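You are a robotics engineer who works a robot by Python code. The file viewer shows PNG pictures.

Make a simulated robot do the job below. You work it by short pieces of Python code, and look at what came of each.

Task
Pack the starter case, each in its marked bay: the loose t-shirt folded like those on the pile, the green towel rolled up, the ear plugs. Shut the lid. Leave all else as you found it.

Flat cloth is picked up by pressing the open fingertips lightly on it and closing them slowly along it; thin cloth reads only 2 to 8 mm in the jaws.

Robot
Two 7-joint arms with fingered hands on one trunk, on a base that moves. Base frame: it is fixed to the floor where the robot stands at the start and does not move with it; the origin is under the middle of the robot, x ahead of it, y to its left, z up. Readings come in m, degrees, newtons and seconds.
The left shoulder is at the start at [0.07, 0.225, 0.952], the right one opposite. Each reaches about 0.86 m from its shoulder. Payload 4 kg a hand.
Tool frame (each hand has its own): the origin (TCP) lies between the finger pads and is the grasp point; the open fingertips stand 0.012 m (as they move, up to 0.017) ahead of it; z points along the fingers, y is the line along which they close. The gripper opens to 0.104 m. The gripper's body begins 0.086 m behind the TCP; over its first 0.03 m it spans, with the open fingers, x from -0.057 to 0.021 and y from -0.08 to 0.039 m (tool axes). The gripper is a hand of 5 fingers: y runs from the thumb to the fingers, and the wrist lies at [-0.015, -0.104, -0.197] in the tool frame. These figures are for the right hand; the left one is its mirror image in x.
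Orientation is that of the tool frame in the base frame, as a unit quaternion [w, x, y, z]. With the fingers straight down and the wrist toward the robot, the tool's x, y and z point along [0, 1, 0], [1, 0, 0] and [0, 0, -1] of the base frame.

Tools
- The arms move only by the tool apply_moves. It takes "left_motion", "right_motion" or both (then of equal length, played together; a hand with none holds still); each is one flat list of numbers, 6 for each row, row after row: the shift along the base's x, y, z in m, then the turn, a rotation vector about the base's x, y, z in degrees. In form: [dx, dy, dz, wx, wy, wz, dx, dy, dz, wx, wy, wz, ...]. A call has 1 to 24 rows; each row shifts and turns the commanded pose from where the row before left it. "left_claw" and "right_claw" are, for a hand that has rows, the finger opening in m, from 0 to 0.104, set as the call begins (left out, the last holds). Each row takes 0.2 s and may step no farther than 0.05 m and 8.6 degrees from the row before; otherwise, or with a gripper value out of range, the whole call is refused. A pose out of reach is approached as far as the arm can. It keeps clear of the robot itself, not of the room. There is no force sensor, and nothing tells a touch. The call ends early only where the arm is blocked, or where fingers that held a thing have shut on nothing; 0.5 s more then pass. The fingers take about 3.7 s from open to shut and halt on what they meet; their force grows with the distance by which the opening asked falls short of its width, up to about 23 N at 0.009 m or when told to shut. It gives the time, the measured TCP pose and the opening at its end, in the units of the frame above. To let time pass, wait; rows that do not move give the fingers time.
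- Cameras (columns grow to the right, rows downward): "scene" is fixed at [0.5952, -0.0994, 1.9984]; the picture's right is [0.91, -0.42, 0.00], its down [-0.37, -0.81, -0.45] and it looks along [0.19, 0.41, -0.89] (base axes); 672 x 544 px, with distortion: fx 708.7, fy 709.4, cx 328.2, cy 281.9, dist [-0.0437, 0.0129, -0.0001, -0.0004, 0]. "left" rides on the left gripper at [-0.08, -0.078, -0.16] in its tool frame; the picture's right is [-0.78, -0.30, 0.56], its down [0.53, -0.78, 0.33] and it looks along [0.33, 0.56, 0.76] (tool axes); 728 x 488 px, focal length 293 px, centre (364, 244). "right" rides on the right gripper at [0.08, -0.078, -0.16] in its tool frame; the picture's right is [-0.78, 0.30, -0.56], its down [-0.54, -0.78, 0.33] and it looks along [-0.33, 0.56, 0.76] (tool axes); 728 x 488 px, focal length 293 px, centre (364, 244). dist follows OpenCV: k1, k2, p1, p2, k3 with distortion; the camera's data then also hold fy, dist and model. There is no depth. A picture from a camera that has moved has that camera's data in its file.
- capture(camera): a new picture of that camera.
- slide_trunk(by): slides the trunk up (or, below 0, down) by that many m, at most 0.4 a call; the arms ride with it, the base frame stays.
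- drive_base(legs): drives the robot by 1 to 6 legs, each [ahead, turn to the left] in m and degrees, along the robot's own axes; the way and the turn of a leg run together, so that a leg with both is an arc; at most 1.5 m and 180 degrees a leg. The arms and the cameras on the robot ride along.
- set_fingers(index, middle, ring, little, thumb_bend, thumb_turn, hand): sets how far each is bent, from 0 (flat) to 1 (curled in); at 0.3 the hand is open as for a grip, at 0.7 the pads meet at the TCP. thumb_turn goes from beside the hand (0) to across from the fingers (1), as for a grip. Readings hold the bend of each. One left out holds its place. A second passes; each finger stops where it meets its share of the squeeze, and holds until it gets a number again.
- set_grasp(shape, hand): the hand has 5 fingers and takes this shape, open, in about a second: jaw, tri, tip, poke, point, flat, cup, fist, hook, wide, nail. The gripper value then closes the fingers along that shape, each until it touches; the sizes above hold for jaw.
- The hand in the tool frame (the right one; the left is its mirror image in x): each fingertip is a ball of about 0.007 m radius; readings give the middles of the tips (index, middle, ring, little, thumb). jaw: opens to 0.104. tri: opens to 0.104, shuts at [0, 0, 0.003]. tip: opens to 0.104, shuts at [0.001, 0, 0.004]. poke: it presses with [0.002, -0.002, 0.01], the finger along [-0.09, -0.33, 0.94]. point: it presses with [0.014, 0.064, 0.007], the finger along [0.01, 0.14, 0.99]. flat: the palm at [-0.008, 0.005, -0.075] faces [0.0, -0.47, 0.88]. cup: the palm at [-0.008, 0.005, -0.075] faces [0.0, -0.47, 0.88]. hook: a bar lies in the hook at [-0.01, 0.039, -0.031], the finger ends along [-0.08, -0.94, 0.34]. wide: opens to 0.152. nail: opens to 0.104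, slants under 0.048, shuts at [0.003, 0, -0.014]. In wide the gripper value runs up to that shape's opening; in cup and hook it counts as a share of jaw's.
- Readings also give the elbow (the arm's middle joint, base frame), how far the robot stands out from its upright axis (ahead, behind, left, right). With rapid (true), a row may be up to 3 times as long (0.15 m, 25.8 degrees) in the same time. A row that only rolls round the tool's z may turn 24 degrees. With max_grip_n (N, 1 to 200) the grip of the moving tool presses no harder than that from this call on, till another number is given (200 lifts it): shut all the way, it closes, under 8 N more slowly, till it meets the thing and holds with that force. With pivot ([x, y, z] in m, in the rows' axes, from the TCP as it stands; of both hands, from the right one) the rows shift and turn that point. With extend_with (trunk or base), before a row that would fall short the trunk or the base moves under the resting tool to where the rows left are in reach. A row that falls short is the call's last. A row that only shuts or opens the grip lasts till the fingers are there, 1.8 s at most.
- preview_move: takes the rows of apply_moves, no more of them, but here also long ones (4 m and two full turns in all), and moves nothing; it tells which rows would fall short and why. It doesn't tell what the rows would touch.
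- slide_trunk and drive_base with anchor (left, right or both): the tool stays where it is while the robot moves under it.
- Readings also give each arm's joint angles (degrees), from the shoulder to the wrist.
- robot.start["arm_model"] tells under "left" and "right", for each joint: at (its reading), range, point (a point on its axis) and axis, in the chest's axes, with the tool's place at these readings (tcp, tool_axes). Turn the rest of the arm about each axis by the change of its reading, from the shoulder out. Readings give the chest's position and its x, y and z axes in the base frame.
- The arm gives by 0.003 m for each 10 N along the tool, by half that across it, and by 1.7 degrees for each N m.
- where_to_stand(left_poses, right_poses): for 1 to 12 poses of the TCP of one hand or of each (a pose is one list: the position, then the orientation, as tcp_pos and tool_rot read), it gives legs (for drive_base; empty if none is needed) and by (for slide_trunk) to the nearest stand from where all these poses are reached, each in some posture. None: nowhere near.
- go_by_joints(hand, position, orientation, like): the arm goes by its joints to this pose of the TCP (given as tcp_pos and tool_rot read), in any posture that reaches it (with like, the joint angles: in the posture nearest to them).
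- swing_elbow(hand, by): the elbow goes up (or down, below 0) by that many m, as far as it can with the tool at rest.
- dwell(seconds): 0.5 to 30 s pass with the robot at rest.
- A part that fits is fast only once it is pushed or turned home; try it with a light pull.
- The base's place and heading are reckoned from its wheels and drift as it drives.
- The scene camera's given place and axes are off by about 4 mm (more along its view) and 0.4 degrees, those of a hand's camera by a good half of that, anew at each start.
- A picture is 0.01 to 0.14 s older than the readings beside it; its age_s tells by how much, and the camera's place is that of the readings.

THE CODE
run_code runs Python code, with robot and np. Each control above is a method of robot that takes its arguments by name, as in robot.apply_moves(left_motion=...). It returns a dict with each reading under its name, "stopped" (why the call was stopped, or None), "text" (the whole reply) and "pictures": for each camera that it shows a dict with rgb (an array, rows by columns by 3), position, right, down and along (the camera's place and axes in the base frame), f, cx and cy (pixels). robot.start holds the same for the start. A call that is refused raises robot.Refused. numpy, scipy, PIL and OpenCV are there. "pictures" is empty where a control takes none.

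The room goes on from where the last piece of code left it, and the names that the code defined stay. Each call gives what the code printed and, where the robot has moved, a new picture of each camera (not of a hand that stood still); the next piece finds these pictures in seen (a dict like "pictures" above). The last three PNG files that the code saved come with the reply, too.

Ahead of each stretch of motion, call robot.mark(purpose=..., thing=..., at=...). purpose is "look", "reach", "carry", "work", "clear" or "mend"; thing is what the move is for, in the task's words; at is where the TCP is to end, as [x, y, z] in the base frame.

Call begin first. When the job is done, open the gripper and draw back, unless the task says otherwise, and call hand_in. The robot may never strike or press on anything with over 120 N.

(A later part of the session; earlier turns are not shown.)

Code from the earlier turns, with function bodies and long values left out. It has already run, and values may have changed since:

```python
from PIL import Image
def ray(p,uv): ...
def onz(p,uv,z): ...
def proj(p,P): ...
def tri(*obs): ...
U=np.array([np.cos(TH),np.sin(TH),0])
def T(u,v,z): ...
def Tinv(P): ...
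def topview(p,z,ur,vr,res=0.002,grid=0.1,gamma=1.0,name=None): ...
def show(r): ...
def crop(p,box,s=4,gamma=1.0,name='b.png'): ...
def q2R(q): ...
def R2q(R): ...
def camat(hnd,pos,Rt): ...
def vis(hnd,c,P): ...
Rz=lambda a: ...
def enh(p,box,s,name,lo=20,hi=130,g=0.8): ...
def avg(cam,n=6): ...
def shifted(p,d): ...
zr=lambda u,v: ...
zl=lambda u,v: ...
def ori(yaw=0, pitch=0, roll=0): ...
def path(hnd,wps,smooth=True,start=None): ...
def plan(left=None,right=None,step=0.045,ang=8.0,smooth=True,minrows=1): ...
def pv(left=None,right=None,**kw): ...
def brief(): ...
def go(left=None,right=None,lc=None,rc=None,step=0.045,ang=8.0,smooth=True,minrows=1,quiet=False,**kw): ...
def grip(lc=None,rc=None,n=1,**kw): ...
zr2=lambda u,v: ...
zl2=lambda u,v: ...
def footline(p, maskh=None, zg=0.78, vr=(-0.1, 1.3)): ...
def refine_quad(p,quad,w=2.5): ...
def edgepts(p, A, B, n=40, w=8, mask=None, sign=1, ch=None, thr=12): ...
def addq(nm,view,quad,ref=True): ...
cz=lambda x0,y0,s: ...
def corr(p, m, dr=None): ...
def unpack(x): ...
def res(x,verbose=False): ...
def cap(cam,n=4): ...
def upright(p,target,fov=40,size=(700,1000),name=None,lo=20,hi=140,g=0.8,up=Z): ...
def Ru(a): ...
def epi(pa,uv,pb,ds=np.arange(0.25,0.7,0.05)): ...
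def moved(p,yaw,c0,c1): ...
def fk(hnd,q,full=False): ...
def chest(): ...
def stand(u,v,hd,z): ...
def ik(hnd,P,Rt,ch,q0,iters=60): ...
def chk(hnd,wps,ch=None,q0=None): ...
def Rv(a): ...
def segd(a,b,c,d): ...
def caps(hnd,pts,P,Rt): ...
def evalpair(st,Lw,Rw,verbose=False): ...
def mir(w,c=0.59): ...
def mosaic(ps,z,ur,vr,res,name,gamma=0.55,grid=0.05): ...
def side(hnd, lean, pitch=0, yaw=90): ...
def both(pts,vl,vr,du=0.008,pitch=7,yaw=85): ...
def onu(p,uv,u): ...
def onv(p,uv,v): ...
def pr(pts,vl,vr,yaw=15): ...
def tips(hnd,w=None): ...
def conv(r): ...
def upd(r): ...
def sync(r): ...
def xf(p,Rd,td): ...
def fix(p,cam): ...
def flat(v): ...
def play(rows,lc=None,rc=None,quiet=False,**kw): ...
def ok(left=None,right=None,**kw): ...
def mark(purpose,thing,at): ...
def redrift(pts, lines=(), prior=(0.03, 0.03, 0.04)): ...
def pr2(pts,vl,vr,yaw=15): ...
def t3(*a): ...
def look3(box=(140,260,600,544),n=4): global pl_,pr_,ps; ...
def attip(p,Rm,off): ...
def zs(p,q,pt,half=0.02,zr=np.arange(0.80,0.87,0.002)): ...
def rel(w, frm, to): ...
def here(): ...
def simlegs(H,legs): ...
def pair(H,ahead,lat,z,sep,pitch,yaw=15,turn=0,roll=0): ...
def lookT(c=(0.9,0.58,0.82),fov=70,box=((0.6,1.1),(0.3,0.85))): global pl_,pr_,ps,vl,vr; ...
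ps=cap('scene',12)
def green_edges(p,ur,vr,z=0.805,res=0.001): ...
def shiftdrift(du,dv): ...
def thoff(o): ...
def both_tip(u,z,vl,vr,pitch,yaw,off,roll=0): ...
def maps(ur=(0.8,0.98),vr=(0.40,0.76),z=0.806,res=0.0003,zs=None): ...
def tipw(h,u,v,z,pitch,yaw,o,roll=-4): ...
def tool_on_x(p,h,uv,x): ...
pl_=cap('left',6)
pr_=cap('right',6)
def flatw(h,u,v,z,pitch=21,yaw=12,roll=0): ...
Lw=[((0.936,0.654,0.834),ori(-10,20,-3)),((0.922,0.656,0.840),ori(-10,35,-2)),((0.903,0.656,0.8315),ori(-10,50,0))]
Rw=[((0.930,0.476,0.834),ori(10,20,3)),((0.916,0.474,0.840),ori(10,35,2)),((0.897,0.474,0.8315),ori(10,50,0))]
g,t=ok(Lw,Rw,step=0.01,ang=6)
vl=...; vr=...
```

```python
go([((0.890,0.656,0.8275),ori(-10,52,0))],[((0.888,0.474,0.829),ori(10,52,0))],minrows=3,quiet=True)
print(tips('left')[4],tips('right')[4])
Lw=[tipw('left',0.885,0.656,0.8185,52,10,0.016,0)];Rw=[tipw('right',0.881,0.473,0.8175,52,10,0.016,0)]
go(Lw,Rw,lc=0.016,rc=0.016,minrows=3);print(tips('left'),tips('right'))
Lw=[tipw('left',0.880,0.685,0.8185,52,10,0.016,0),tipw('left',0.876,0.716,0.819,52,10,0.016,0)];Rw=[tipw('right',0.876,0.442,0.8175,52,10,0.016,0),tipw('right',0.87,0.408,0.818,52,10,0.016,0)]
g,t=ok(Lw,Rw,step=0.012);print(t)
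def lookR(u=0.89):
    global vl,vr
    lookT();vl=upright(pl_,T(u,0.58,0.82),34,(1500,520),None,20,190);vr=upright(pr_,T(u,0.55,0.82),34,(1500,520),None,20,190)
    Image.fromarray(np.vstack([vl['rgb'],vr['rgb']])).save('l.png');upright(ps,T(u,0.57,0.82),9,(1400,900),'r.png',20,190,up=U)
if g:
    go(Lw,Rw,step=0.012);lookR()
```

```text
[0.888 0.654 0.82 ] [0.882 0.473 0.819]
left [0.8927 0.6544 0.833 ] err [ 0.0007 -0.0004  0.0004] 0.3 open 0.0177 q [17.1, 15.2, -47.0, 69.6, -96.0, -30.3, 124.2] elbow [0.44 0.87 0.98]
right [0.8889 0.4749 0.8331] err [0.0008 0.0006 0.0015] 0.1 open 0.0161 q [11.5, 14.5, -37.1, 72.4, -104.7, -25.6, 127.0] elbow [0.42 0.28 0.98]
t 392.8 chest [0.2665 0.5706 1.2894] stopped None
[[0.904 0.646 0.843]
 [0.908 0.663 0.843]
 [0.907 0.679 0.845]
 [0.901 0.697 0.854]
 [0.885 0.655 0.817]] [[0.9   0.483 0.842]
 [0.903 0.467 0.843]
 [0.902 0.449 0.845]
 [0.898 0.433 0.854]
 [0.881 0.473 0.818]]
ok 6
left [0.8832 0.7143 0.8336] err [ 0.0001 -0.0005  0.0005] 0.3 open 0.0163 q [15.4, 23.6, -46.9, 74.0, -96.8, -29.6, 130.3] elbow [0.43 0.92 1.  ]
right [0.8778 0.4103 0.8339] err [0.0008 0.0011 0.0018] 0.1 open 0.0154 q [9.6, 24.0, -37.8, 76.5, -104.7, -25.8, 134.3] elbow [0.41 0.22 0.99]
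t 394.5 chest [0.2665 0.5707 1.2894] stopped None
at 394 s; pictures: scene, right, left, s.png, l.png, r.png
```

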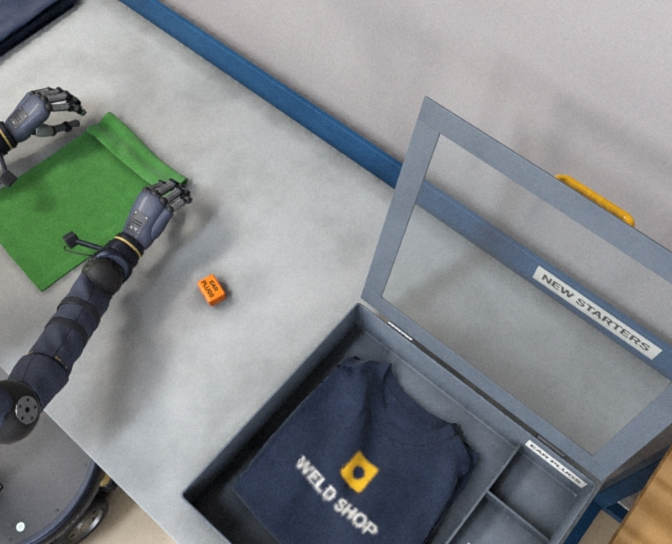

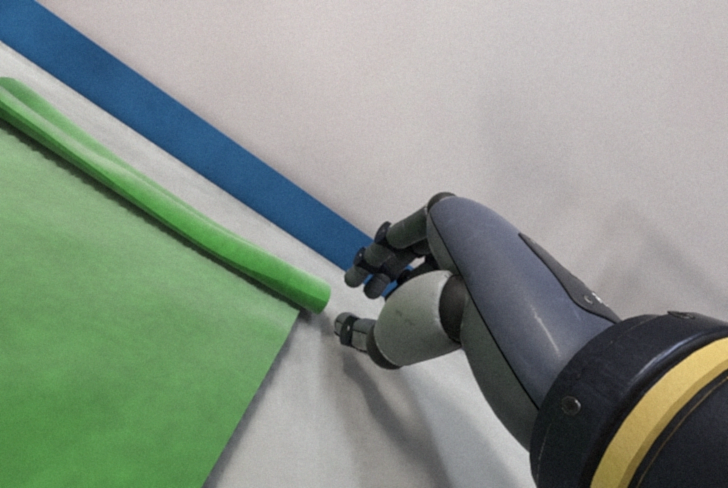

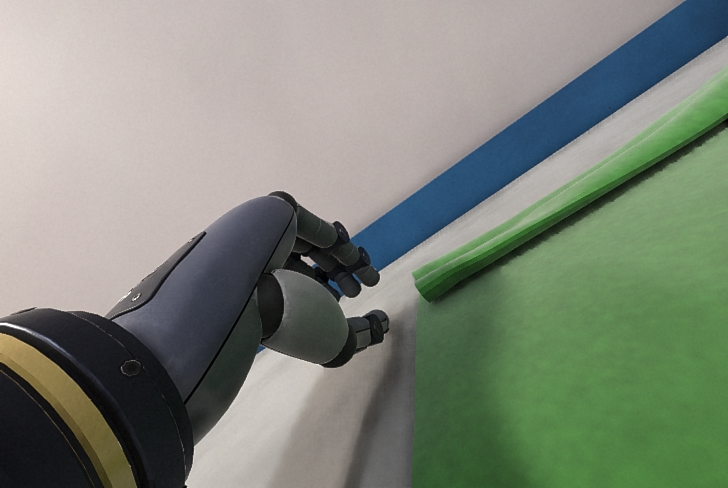

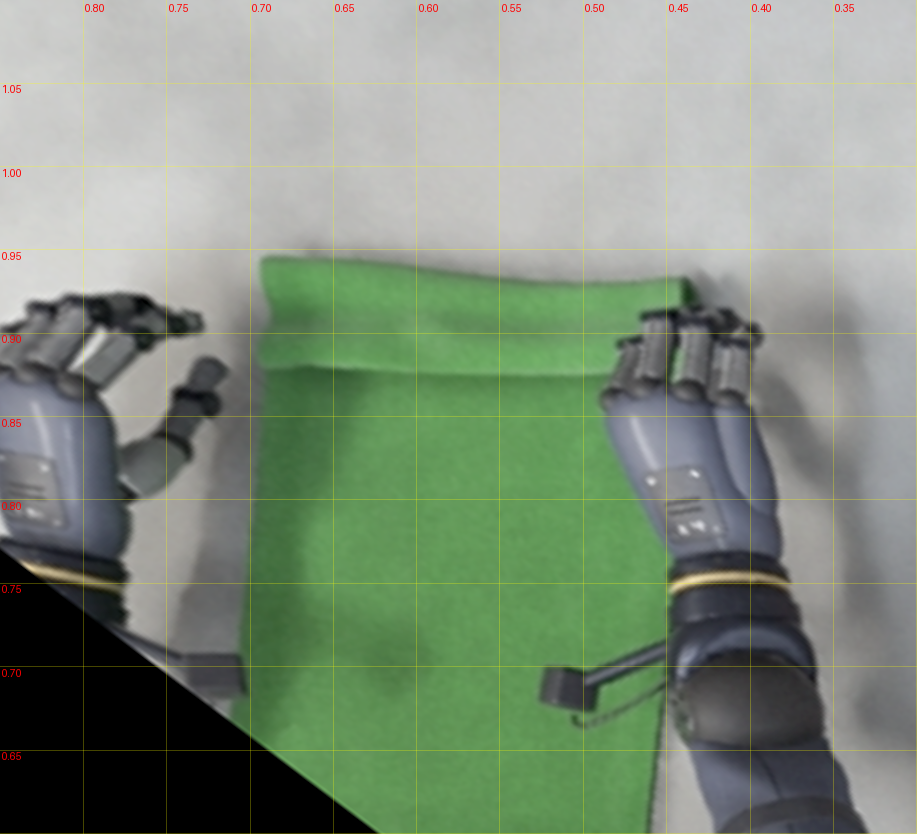

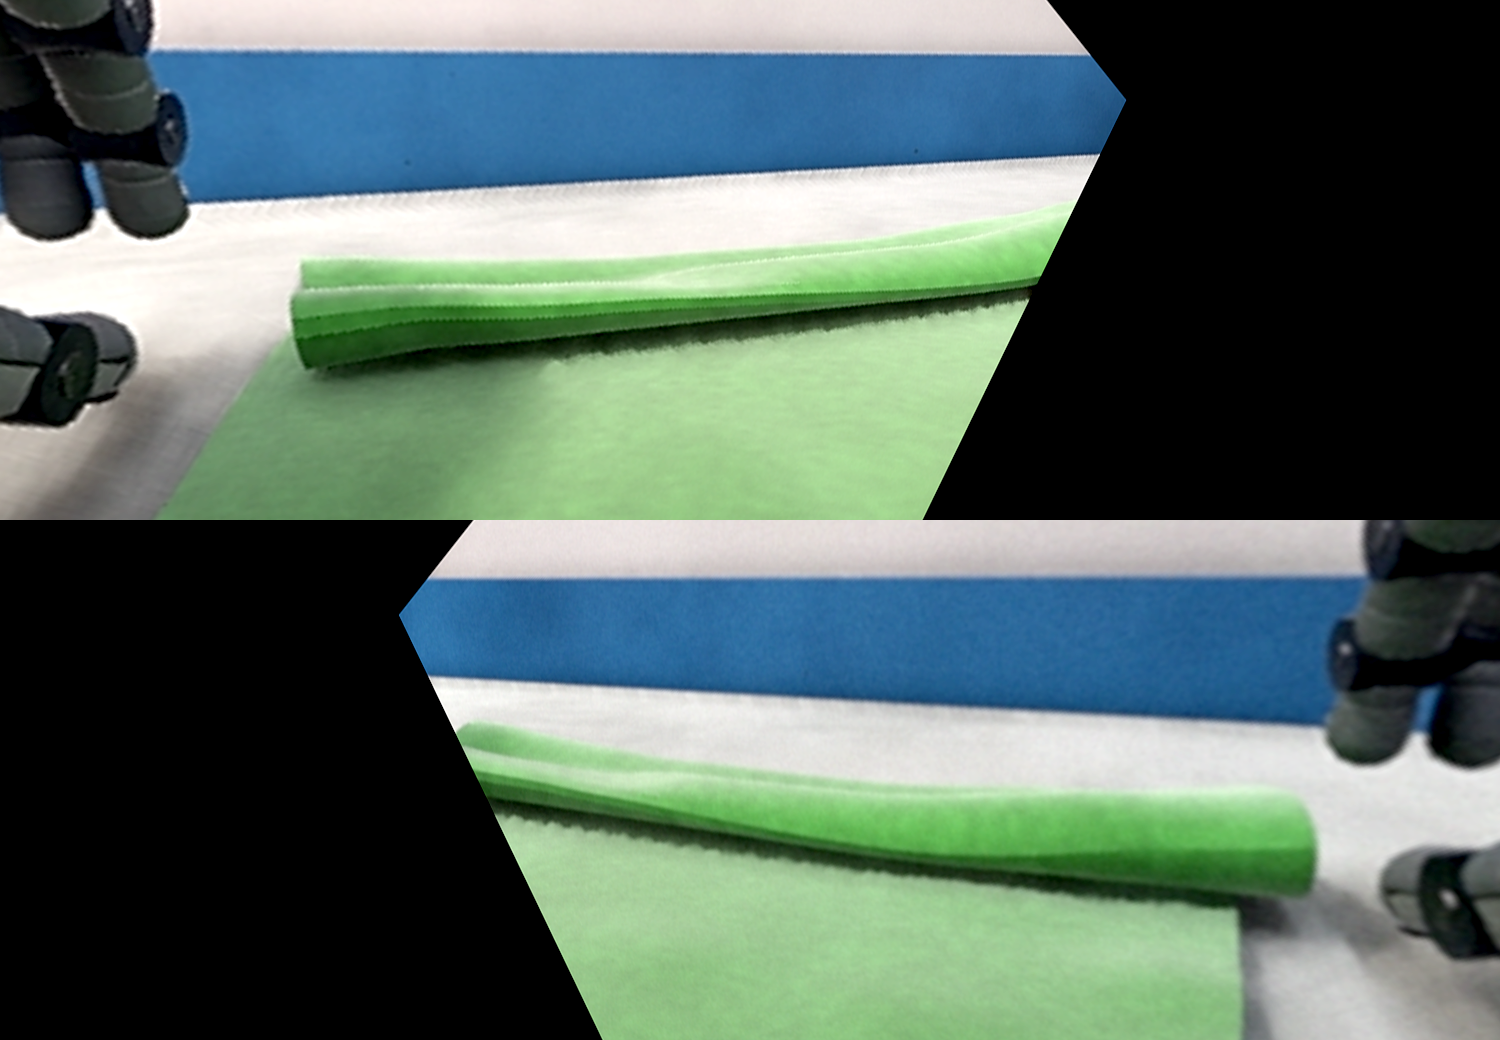

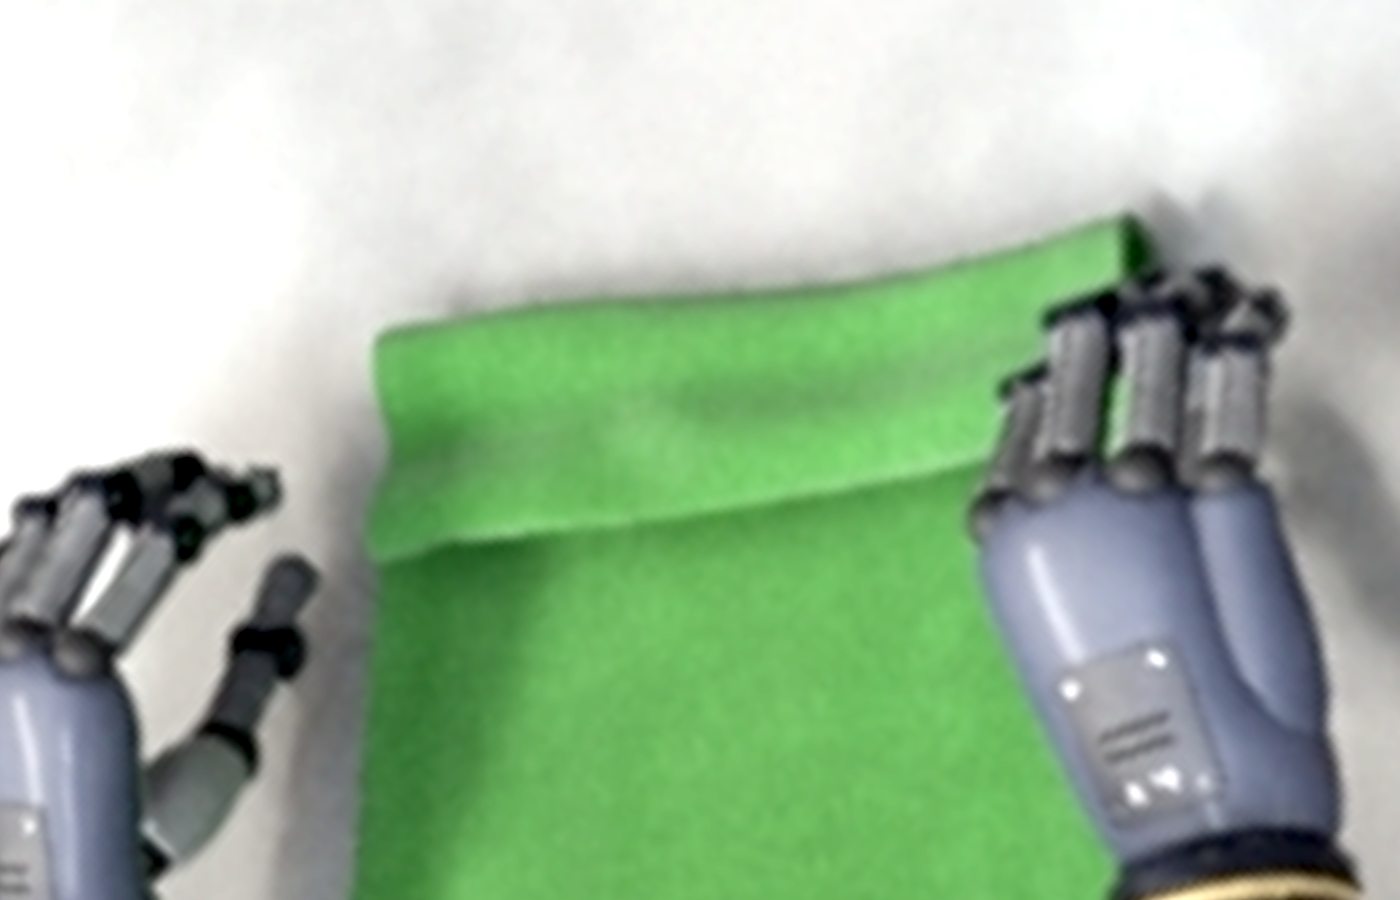

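```python
print('near corner',Tinv(onz(ps,(41,290),0.804)).round(3))
Lw=[tipw('left',0.868,0.712,0.845,42,11,0.03,-2),tipw('left',0.862,0.66,0.846,16,12,0.06,-10),tipw('left',0.865,0.637,0.826,3,12,0.071,-13),tipw('left',0.866,0.636,0.8148,0,12,0.071,-13)]
Rw=[tipw('right',0.862,0.412,0.845,42,11,0.03,-2),tipw('right',0.857,0.466,0.846,16,12,0.06,-10),tipw('right',0.861,0.490,0.826,3,12,0.064,-13),tipw('right',0.862,0.491,0.8142,0,12,0.064,-13)]
print(evalpair(here(),Lw,Rw));g,t=ok(Lw,Rw,step=0.016,ang=6);print(t)
if g:
    go(Lw,Rw,lc=0.071,rc=0.064,step=0.016,ang=6,minrows=10);print(tips('left'),tips('right'))
    pl_=cap('left',3);pr_=cap('right',3);enh(pl_,(0,0,728,488),2,'l.png',5,200);enh(pr_,(0,0,728,488),2,'r.png',5,200)
```

```text
near corner [0.579 0.47  0.804]
(np.float64(0.0), np.float64(0.017), np.float64(0.569))
ok 11
left [0.9092 0.6274 0.8178] err [ 0.001  -0.0003  0.0001] 0.2 open 0.0727 q [56.4, 20.0, -83.3, 62.1, 46.9, -34.2, 47.0] elbow [0.6  0.9  1.11]
right [0.902  0.4992 0.8187] err [0.0013 0.0006 0.0016] 0.1 open 0.0651 q [52.4, 25.0, -77.2, 67.5, 43.8, -36.9, 46.1] elbow [0.59 0.23 1.1 ]
t 397.7 chest [0.2666 0.5707 1.2889] stopped None
[[0.95  0.612 0.814]
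 [0.953 0.628 0.811]
 [0.957 0.646 0.811]
 [0.961 0.661 0.819]
 [0.866 0.635 0.815]] [[0.938 0.514 0.816]
 [0.942 0.498 0.812]
 [0.945 0.481 0.811]
 [0.953 0.464 0.821]
 [0.862 0.492 0.816]]
at 398 s; pictures: scene, right, left, l.png, r.png
```

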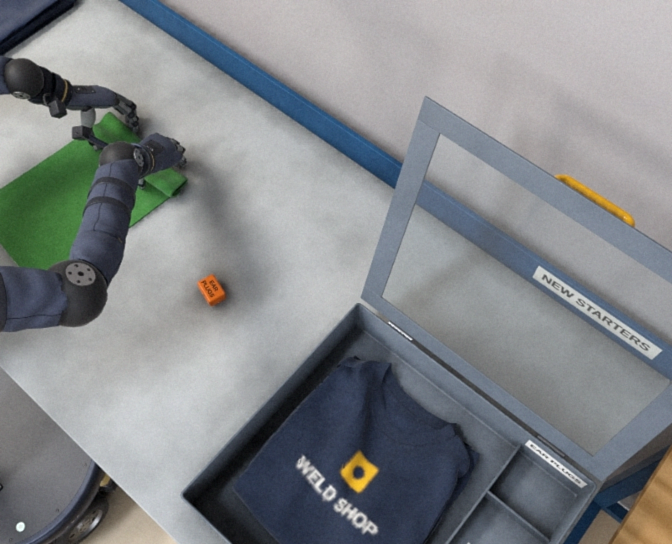

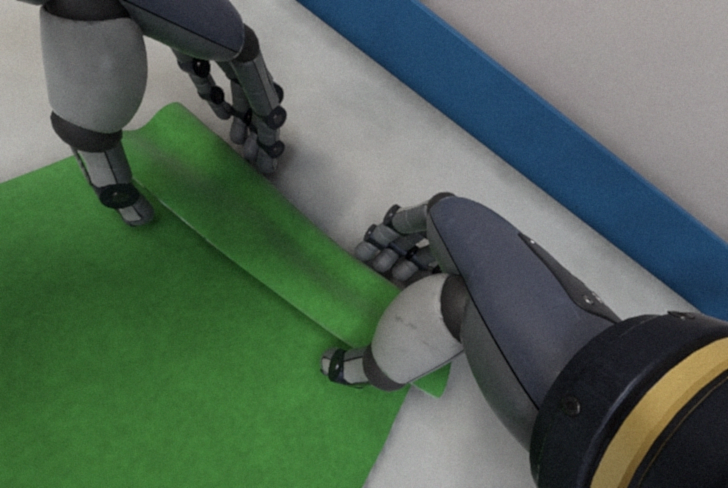

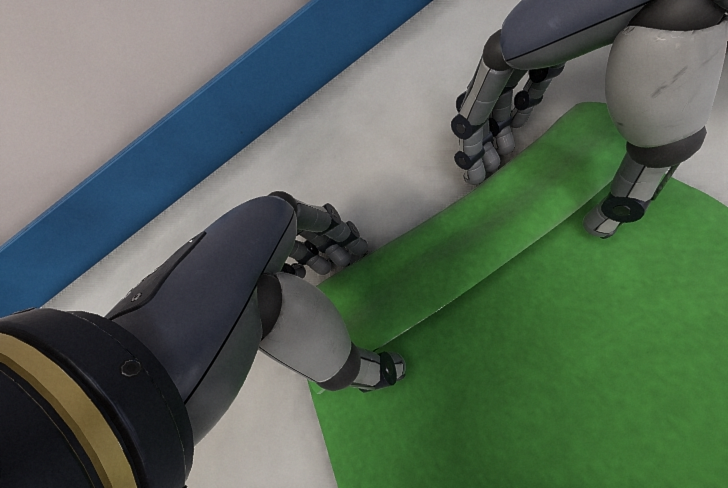

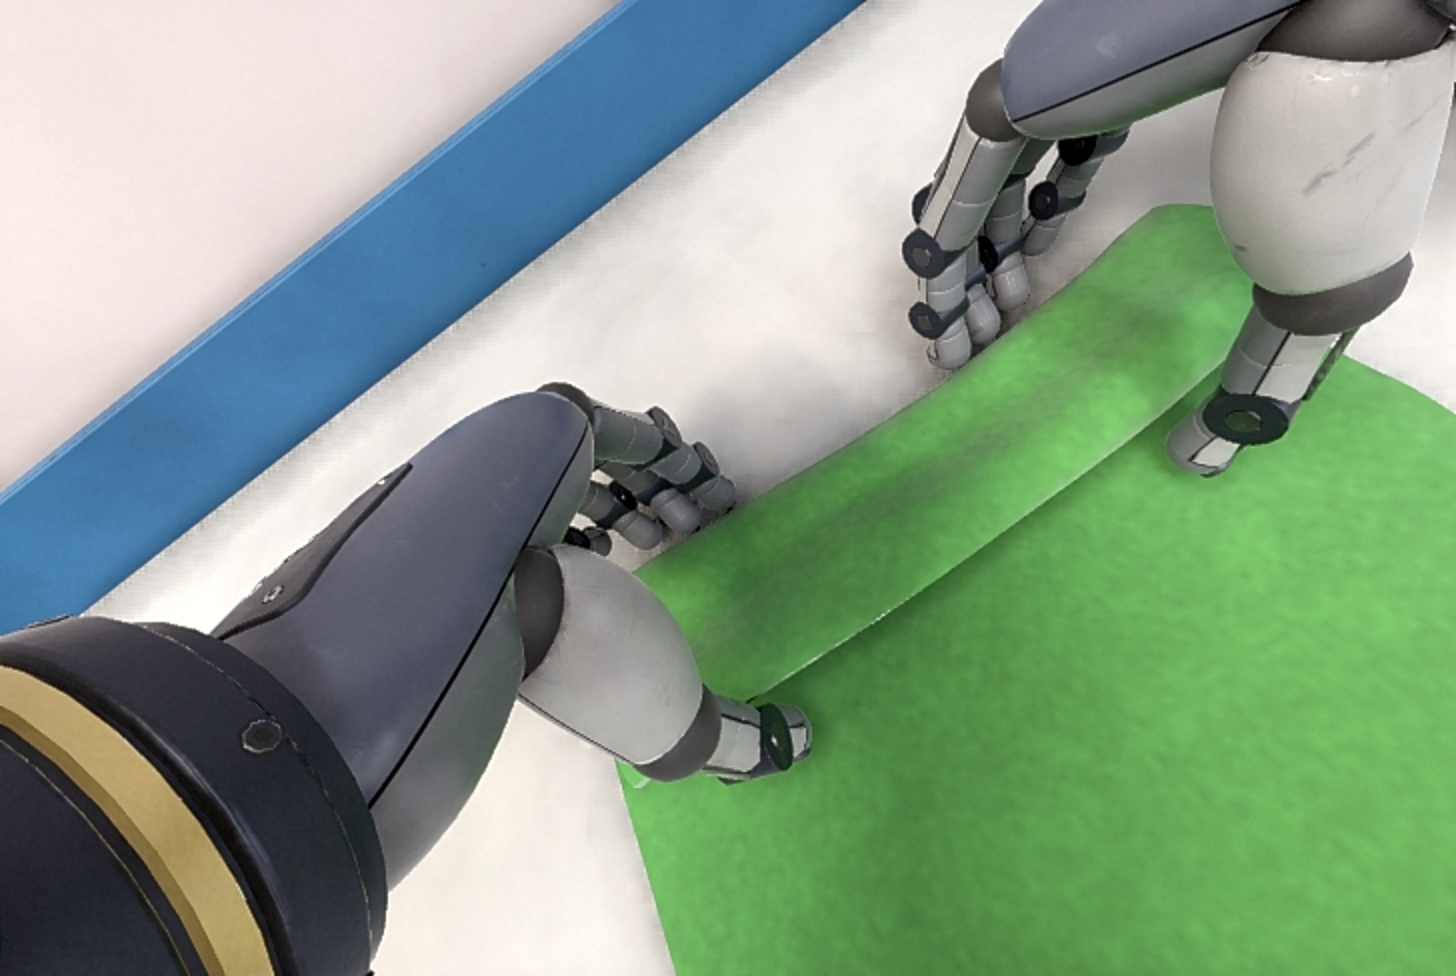

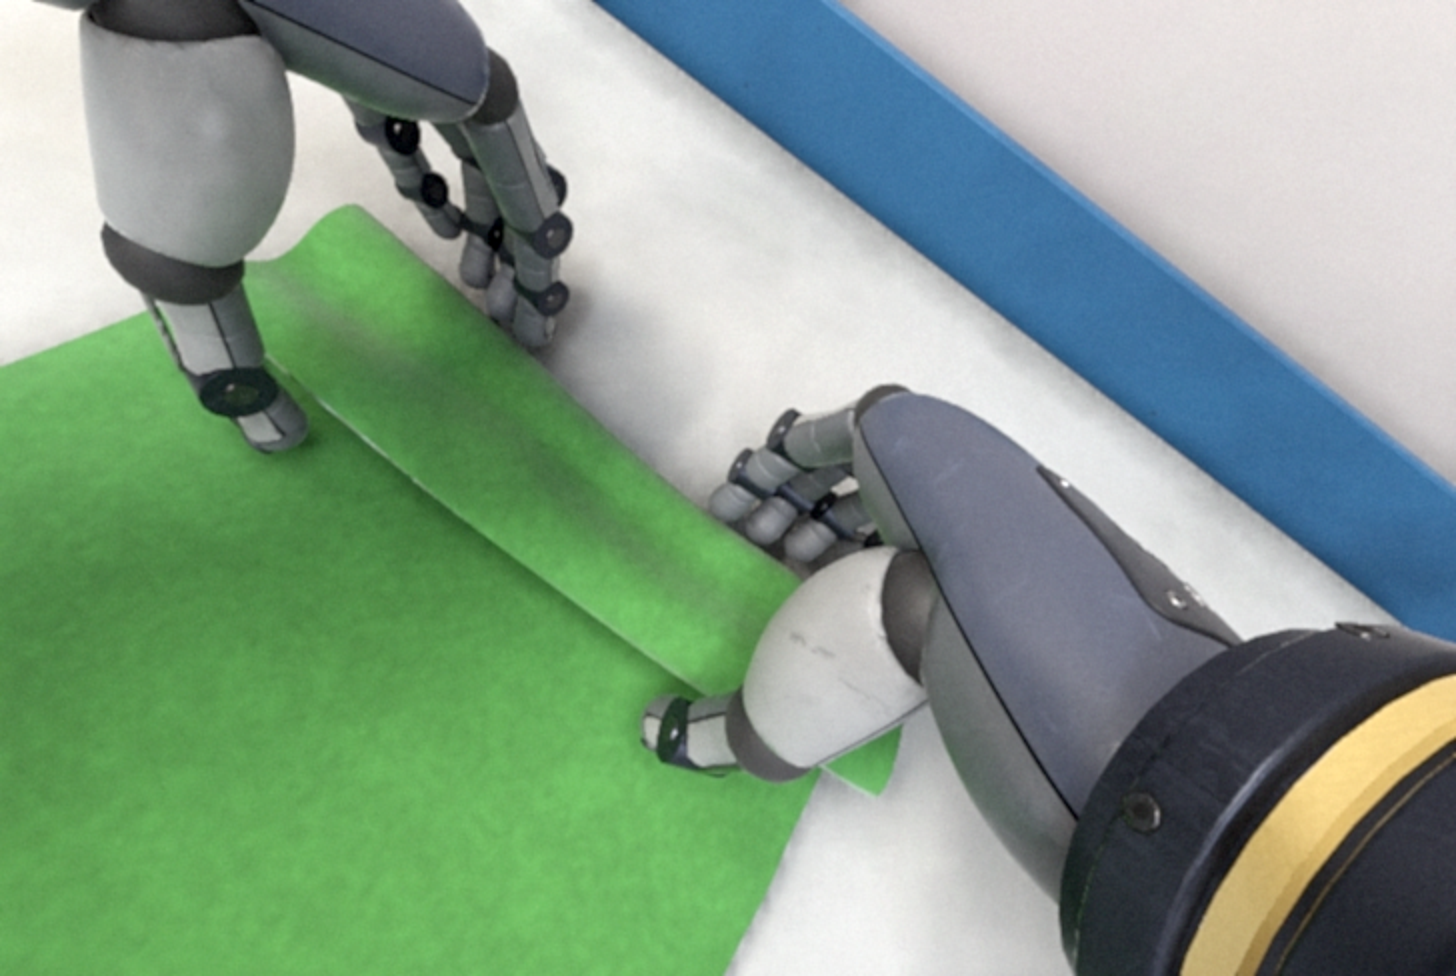

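```python
ps=cap('scene',25);pr_=cap('right',8);pl_=cap('left',8)
upright(ps,T(0.9,0.44,0.812),3.2,(1000,1000),'s.png',10,190,up=U)
upright(pr_,T(0.88,0.44,0.812),14,(900,700),'r.png',10,170)
upright(pl_,T(0.885,0.68,0.812),14,(900,700),'l.png',10,170);
```

```text
at 398 s; pictures: s.png, r.png, l.png
```

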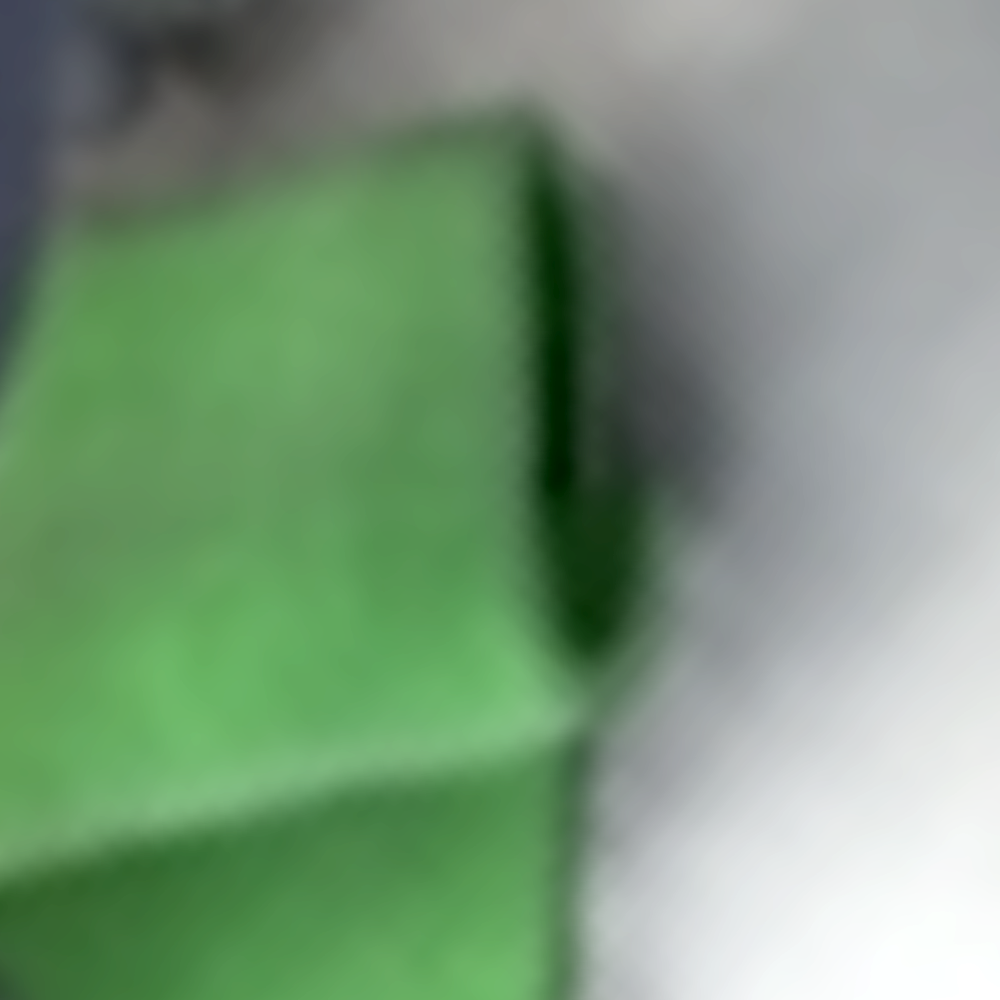

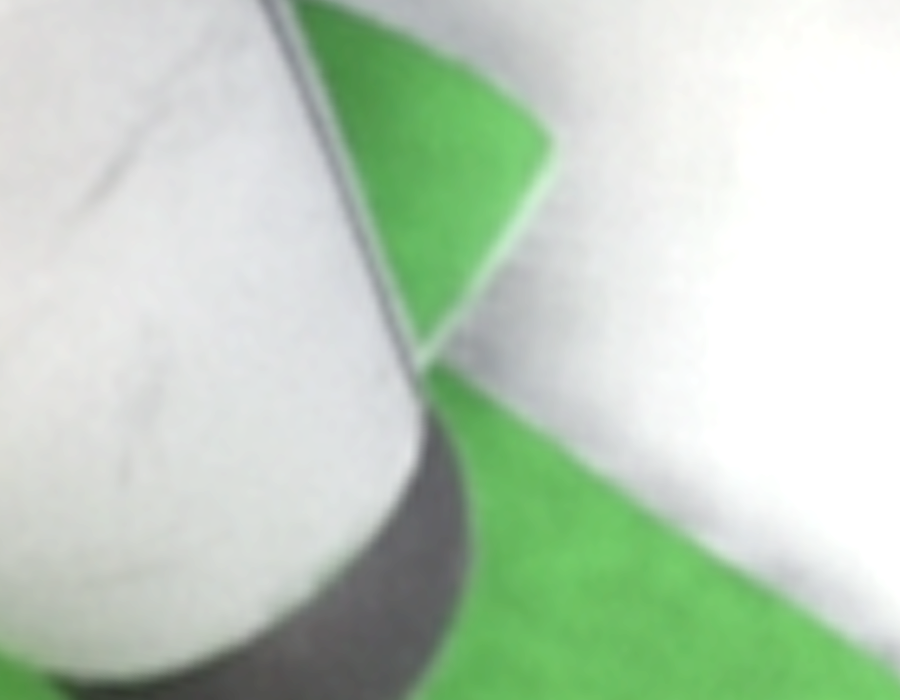

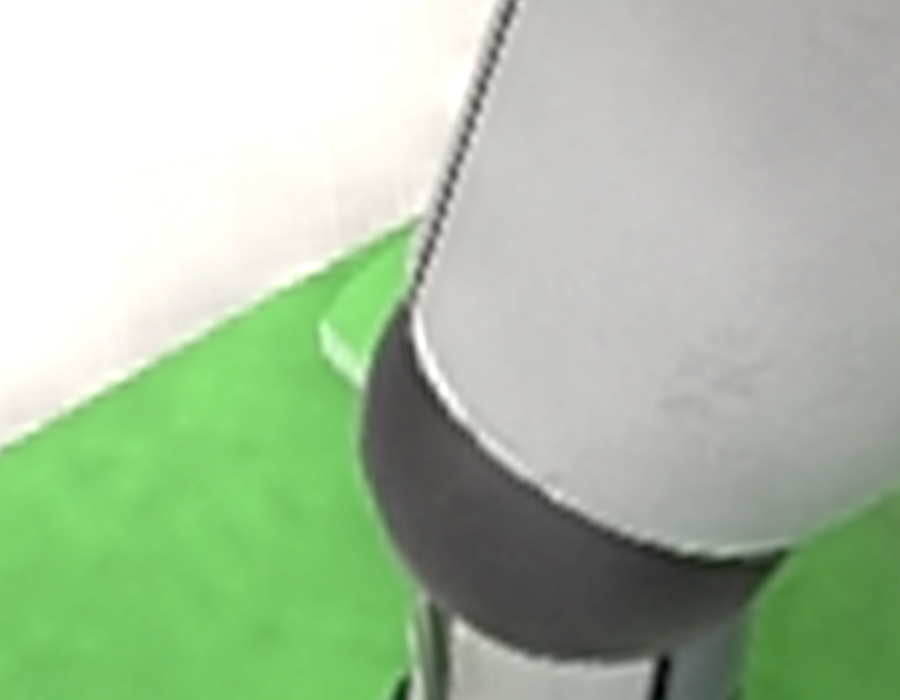

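```python
def fingw(h,u,v,z,pitch,yaw,o,roll=-4):
    s=1 if h=='left' else -1
    return attip((u,v,z),ori(-s*yaw,pitch,s*roll),[s*0.002,o/2+0.007,0.004])
Lw=[fingw('left',0.953,0.626,0.822,-6,12,0.056,-11),fingw('left',0.953,0.634,0.824,-11,12,0.03,-9),fingw('left',0.953,0.638,0.821,-12,12,0.018,-8)]
Rw=[fingw('right',0.942,0.500,0.822,-6,12,0.049,-11),fingw('right',0.942,0.490,0.824,-11,12,0.023,-9),fingw('right',0.942,0.486,0.821,-12,12,0.018,-8)]
L2=[fingw('left',0.952,0.638,0.8102,-12,12,0.018,-8)];R2=[fingw('right',0.941,0.486,0.8095,-12,12,0.018,-8)]
print(evalpair(here(),Lw+L2,Rw+R2));g,t=ok(Lw+L2,Rw+R2);print(t)
if g:
    go(Lw,Rw,lc=0.018,rc=0.018,minrows=9,max_grip_n=200,quiet=True)
    go(L2,R2,minrows=2);print(tips('left'),tips('right'))
    tl=tips('left')[4];tr=tips('right')[4]
    Lw=[tipw('left',tl[0]+0.002,tl[1],0.8165,-4,12,0.0,-8)];Rw=[tipw('right',tr[0]+0.002,tr[1],0.816,-4,12,0.0,-8)]
    go(Lw,Rw,lc=0,rc=0,minrows=4);print(tips('left'),tips('right'));lookT()
```

```text
(np.float64(0.0), np.float64(-0.0), np.float64(0.619))
ok 2
left [0.9374 0.6394 0.8187] err [ 0.0002 -0.0003  0.001 ] 0.1 open 0.0189 q [62.1, 7.0, -81.5, 36.2, 67.3, -44.9, 22.3] elbow [0.63 0.82 1.14]
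right [0.9275 0.4853 0.8202] err [0.0012 0.0009 0.0032] 0.3 open 0.0087 q [59.8, 15.4, -78.8, 47.4, 62.6, -46.6, 27.0] elbow [0.62 0.28 1.13]
t 401.1 chest [0.2658 0.5708 1.2905] stopped None
[[0.951 0.63  0.812]
 [0.955 0.646 0.81 ]
 [0.958 0.663 0.812]
 [0.966 0.679 0.82 ]
 [0.921 0.642 0.819]] [[0.934 0.493 0.815]
 [0.937 0.477 0.814]
 [0.936 0.458 0.816]
 [0.943 0.445 0.824]
 [0.915 0.482 0.821]]
left [0.9318 0.6399 0.8217] err [ 0.0012 -0.0009  0.0028] 0.3 open 0.0 q [61.0, 15.1, -86.1, 52.2, 56.0, -38.1, 37.8] elbow [0.62 0.87 1.13]
right [0.9253 0.4842 0.8208] err [0.0007 0.001  0.0024] 0.2 open 0.0009 q [57.3, 21.0, -79.8, 58.5, 51.0, -40.7, 38.2] elbow [0.61 0.25 1.12]
t 402.5 chest [0.2659 0.5707 1.2891] stopped None
[[0.932 0.634 0.818]
 [0.938 0.65  0.815]
 [0.937 0.666 0.817]
 [0.942 0.683 0.827]
 [0.924 0.64  0.818]] [[0.926 0.498 0.82 ]
 [0.933 0.475 0.816]
 [0.933 0.458 0.817]
 [0.939 0.442 0.827]
 [0.919 0.484 0.821]]
at 403 s; pictures: scene, right, left, l.png, r.png, s.png
```

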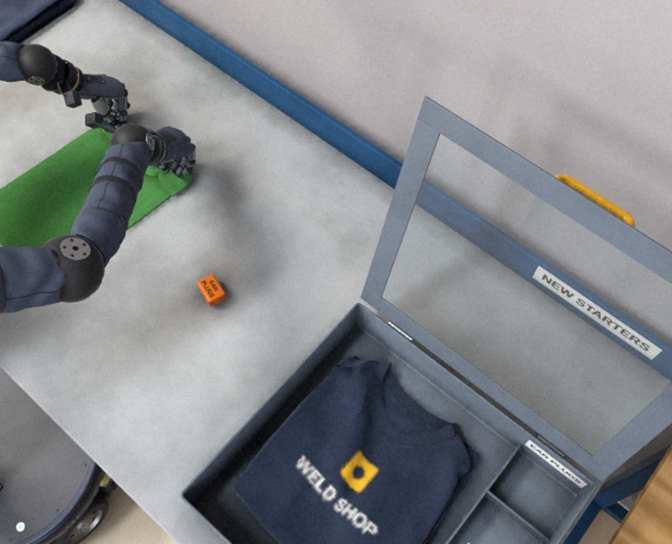

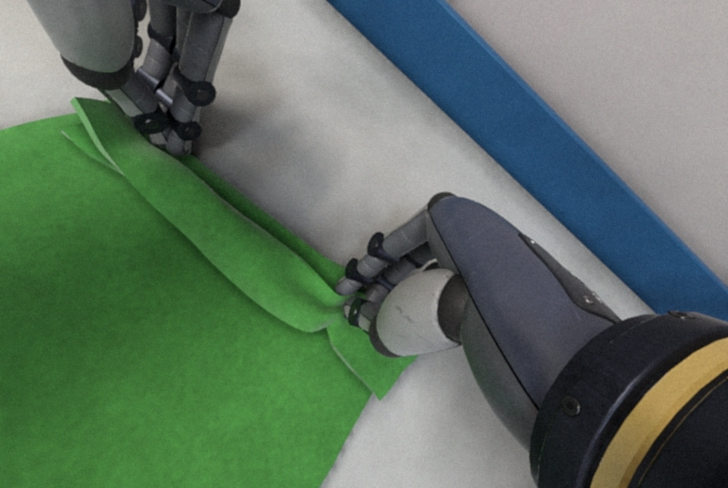

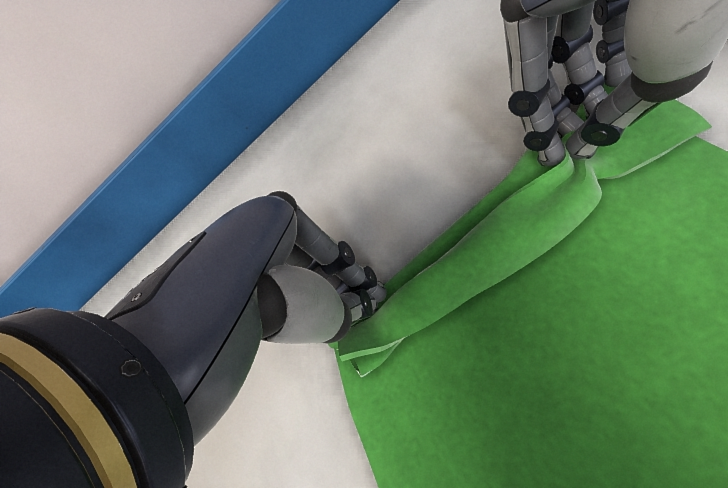

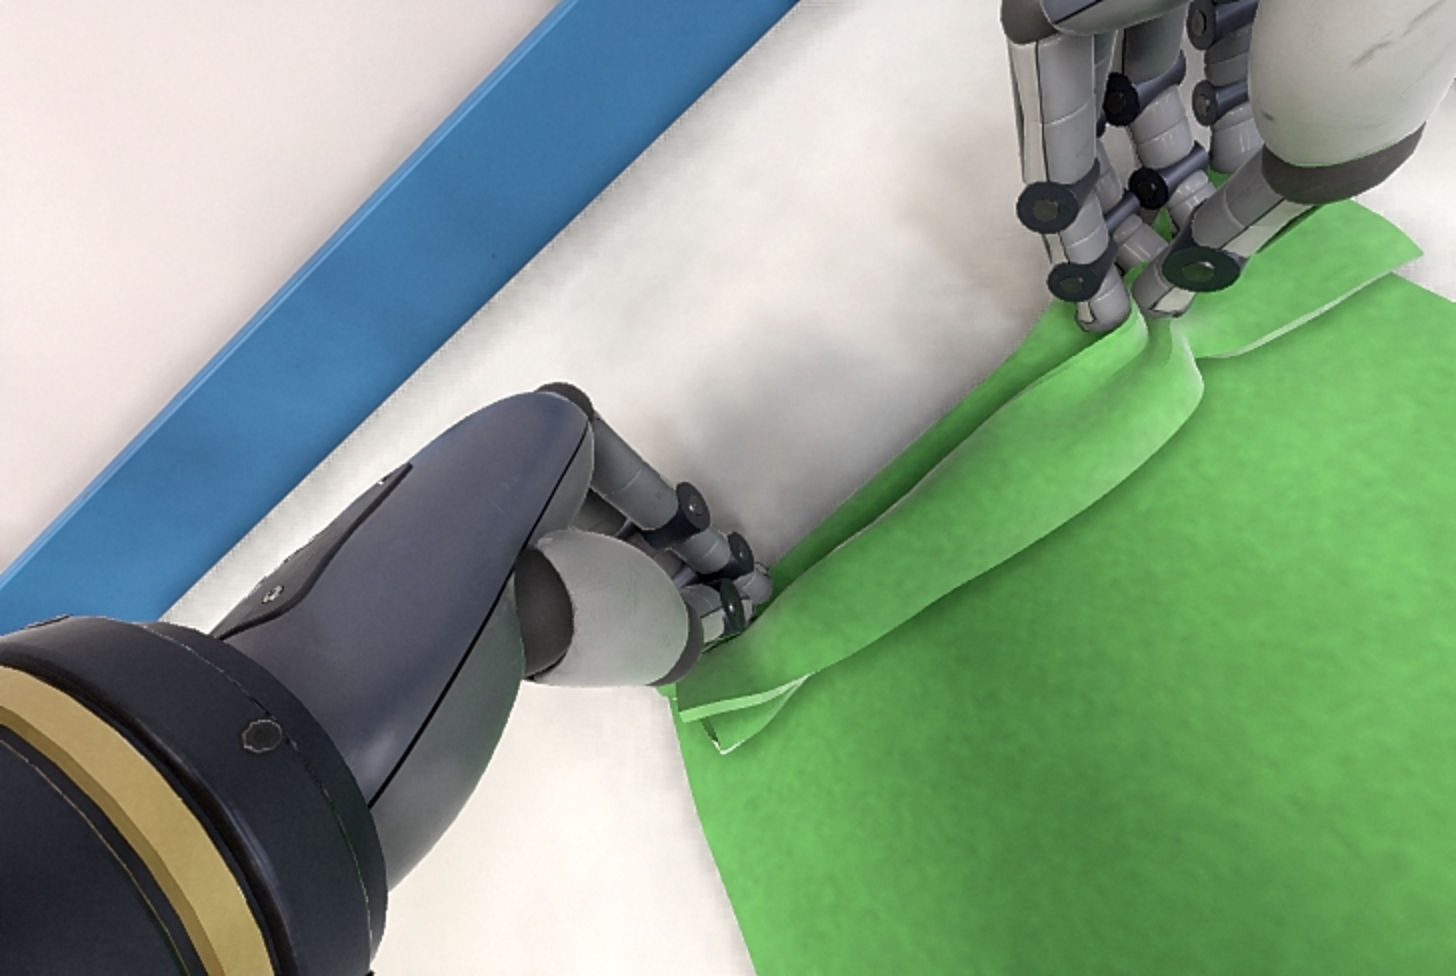

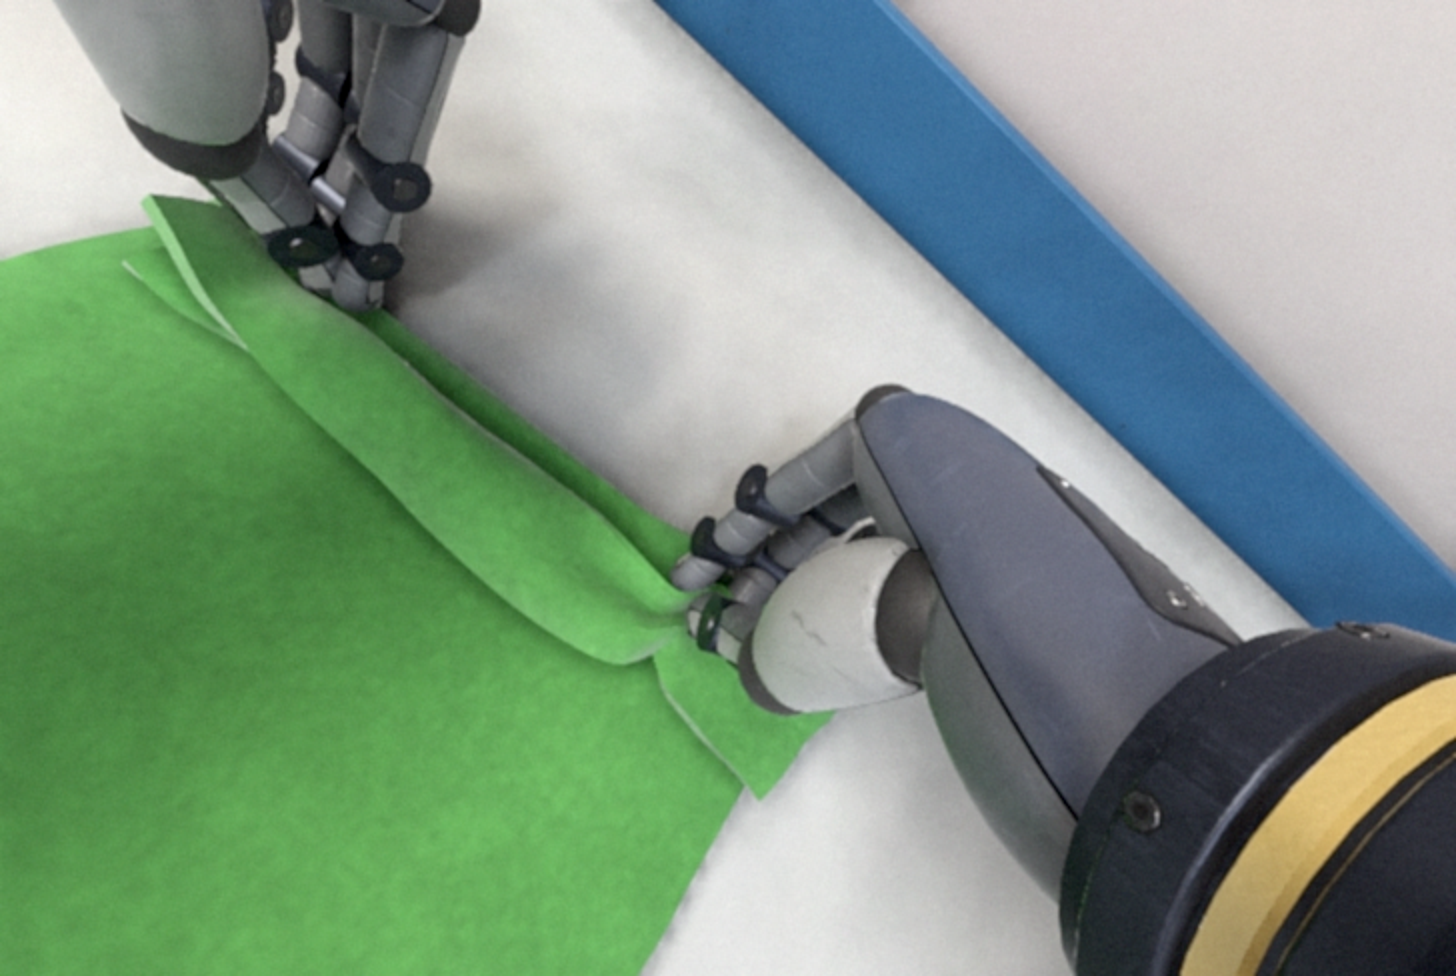

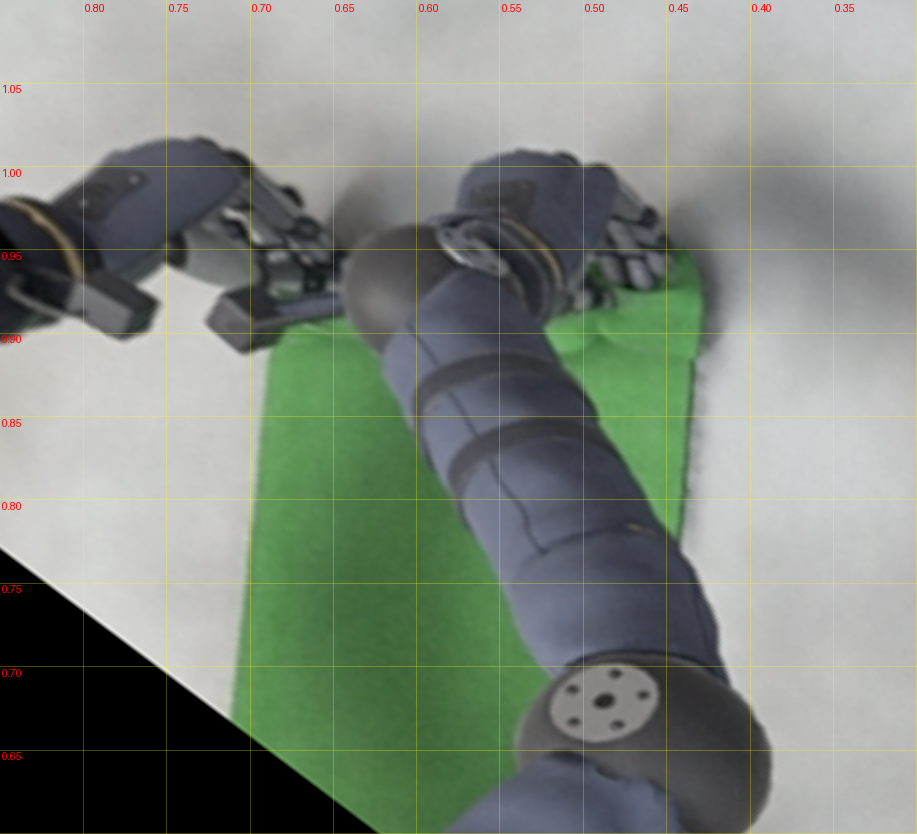

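```python
Lw=[((0.935,0.641,0.838),ori(-12,12,-6)),((0.94,0.643,0.858),ori(-12,30,-4))]
Rw=[((0.929,0.483,0.838),ori(12,12,6)),((0.934,0.481,0.858),ori(12,30,4))]
g,t=ok(Lw,Rw,step=0.01,ang=6);print(t)
if g:
    go(Lw,Rw,step=0.01,ang=6);lookR(0.92);print(tips('left'),tips('right'))
```

```text
ok 6
left [0.9402 0.6425 0.8575] err [ 0.0002 -0.0005 -0.0005] 0.2 open 0.0 q [41.1, 22.8, -68.1, 72.6, -19.1, -29.7, 80.2] elbow [0.54 0.91 1.06]
right [0.9349 0.4814 0.8602] err [0.0009 0.0004 0.0022] 0.2 open 0.0 q [36.1, 26.6, -61.1, 77.0, -17.7, -28.9, 74.4] elbow [0.53 0.22 1.05]
t 405.1 chest [0.2663 0.5706 1.2903] stopped None
[[0.945 0.634 0.856]
 [0.947 0.652 0.854]
 [0.95  0.67  0.856]
 [0.949 0.685 0.867]
 [0.939 0.643 0.855]] [[0.94  0.491 0.859]
 [0.945 0.472 0.86 ]
 [0.942 0.454 0.858]
 [0.942 0.438 0.868]
 [0.933 0.481 0.856]]
at 406 s; pictures: scene, right, left, s.png, l.png, r.png
```

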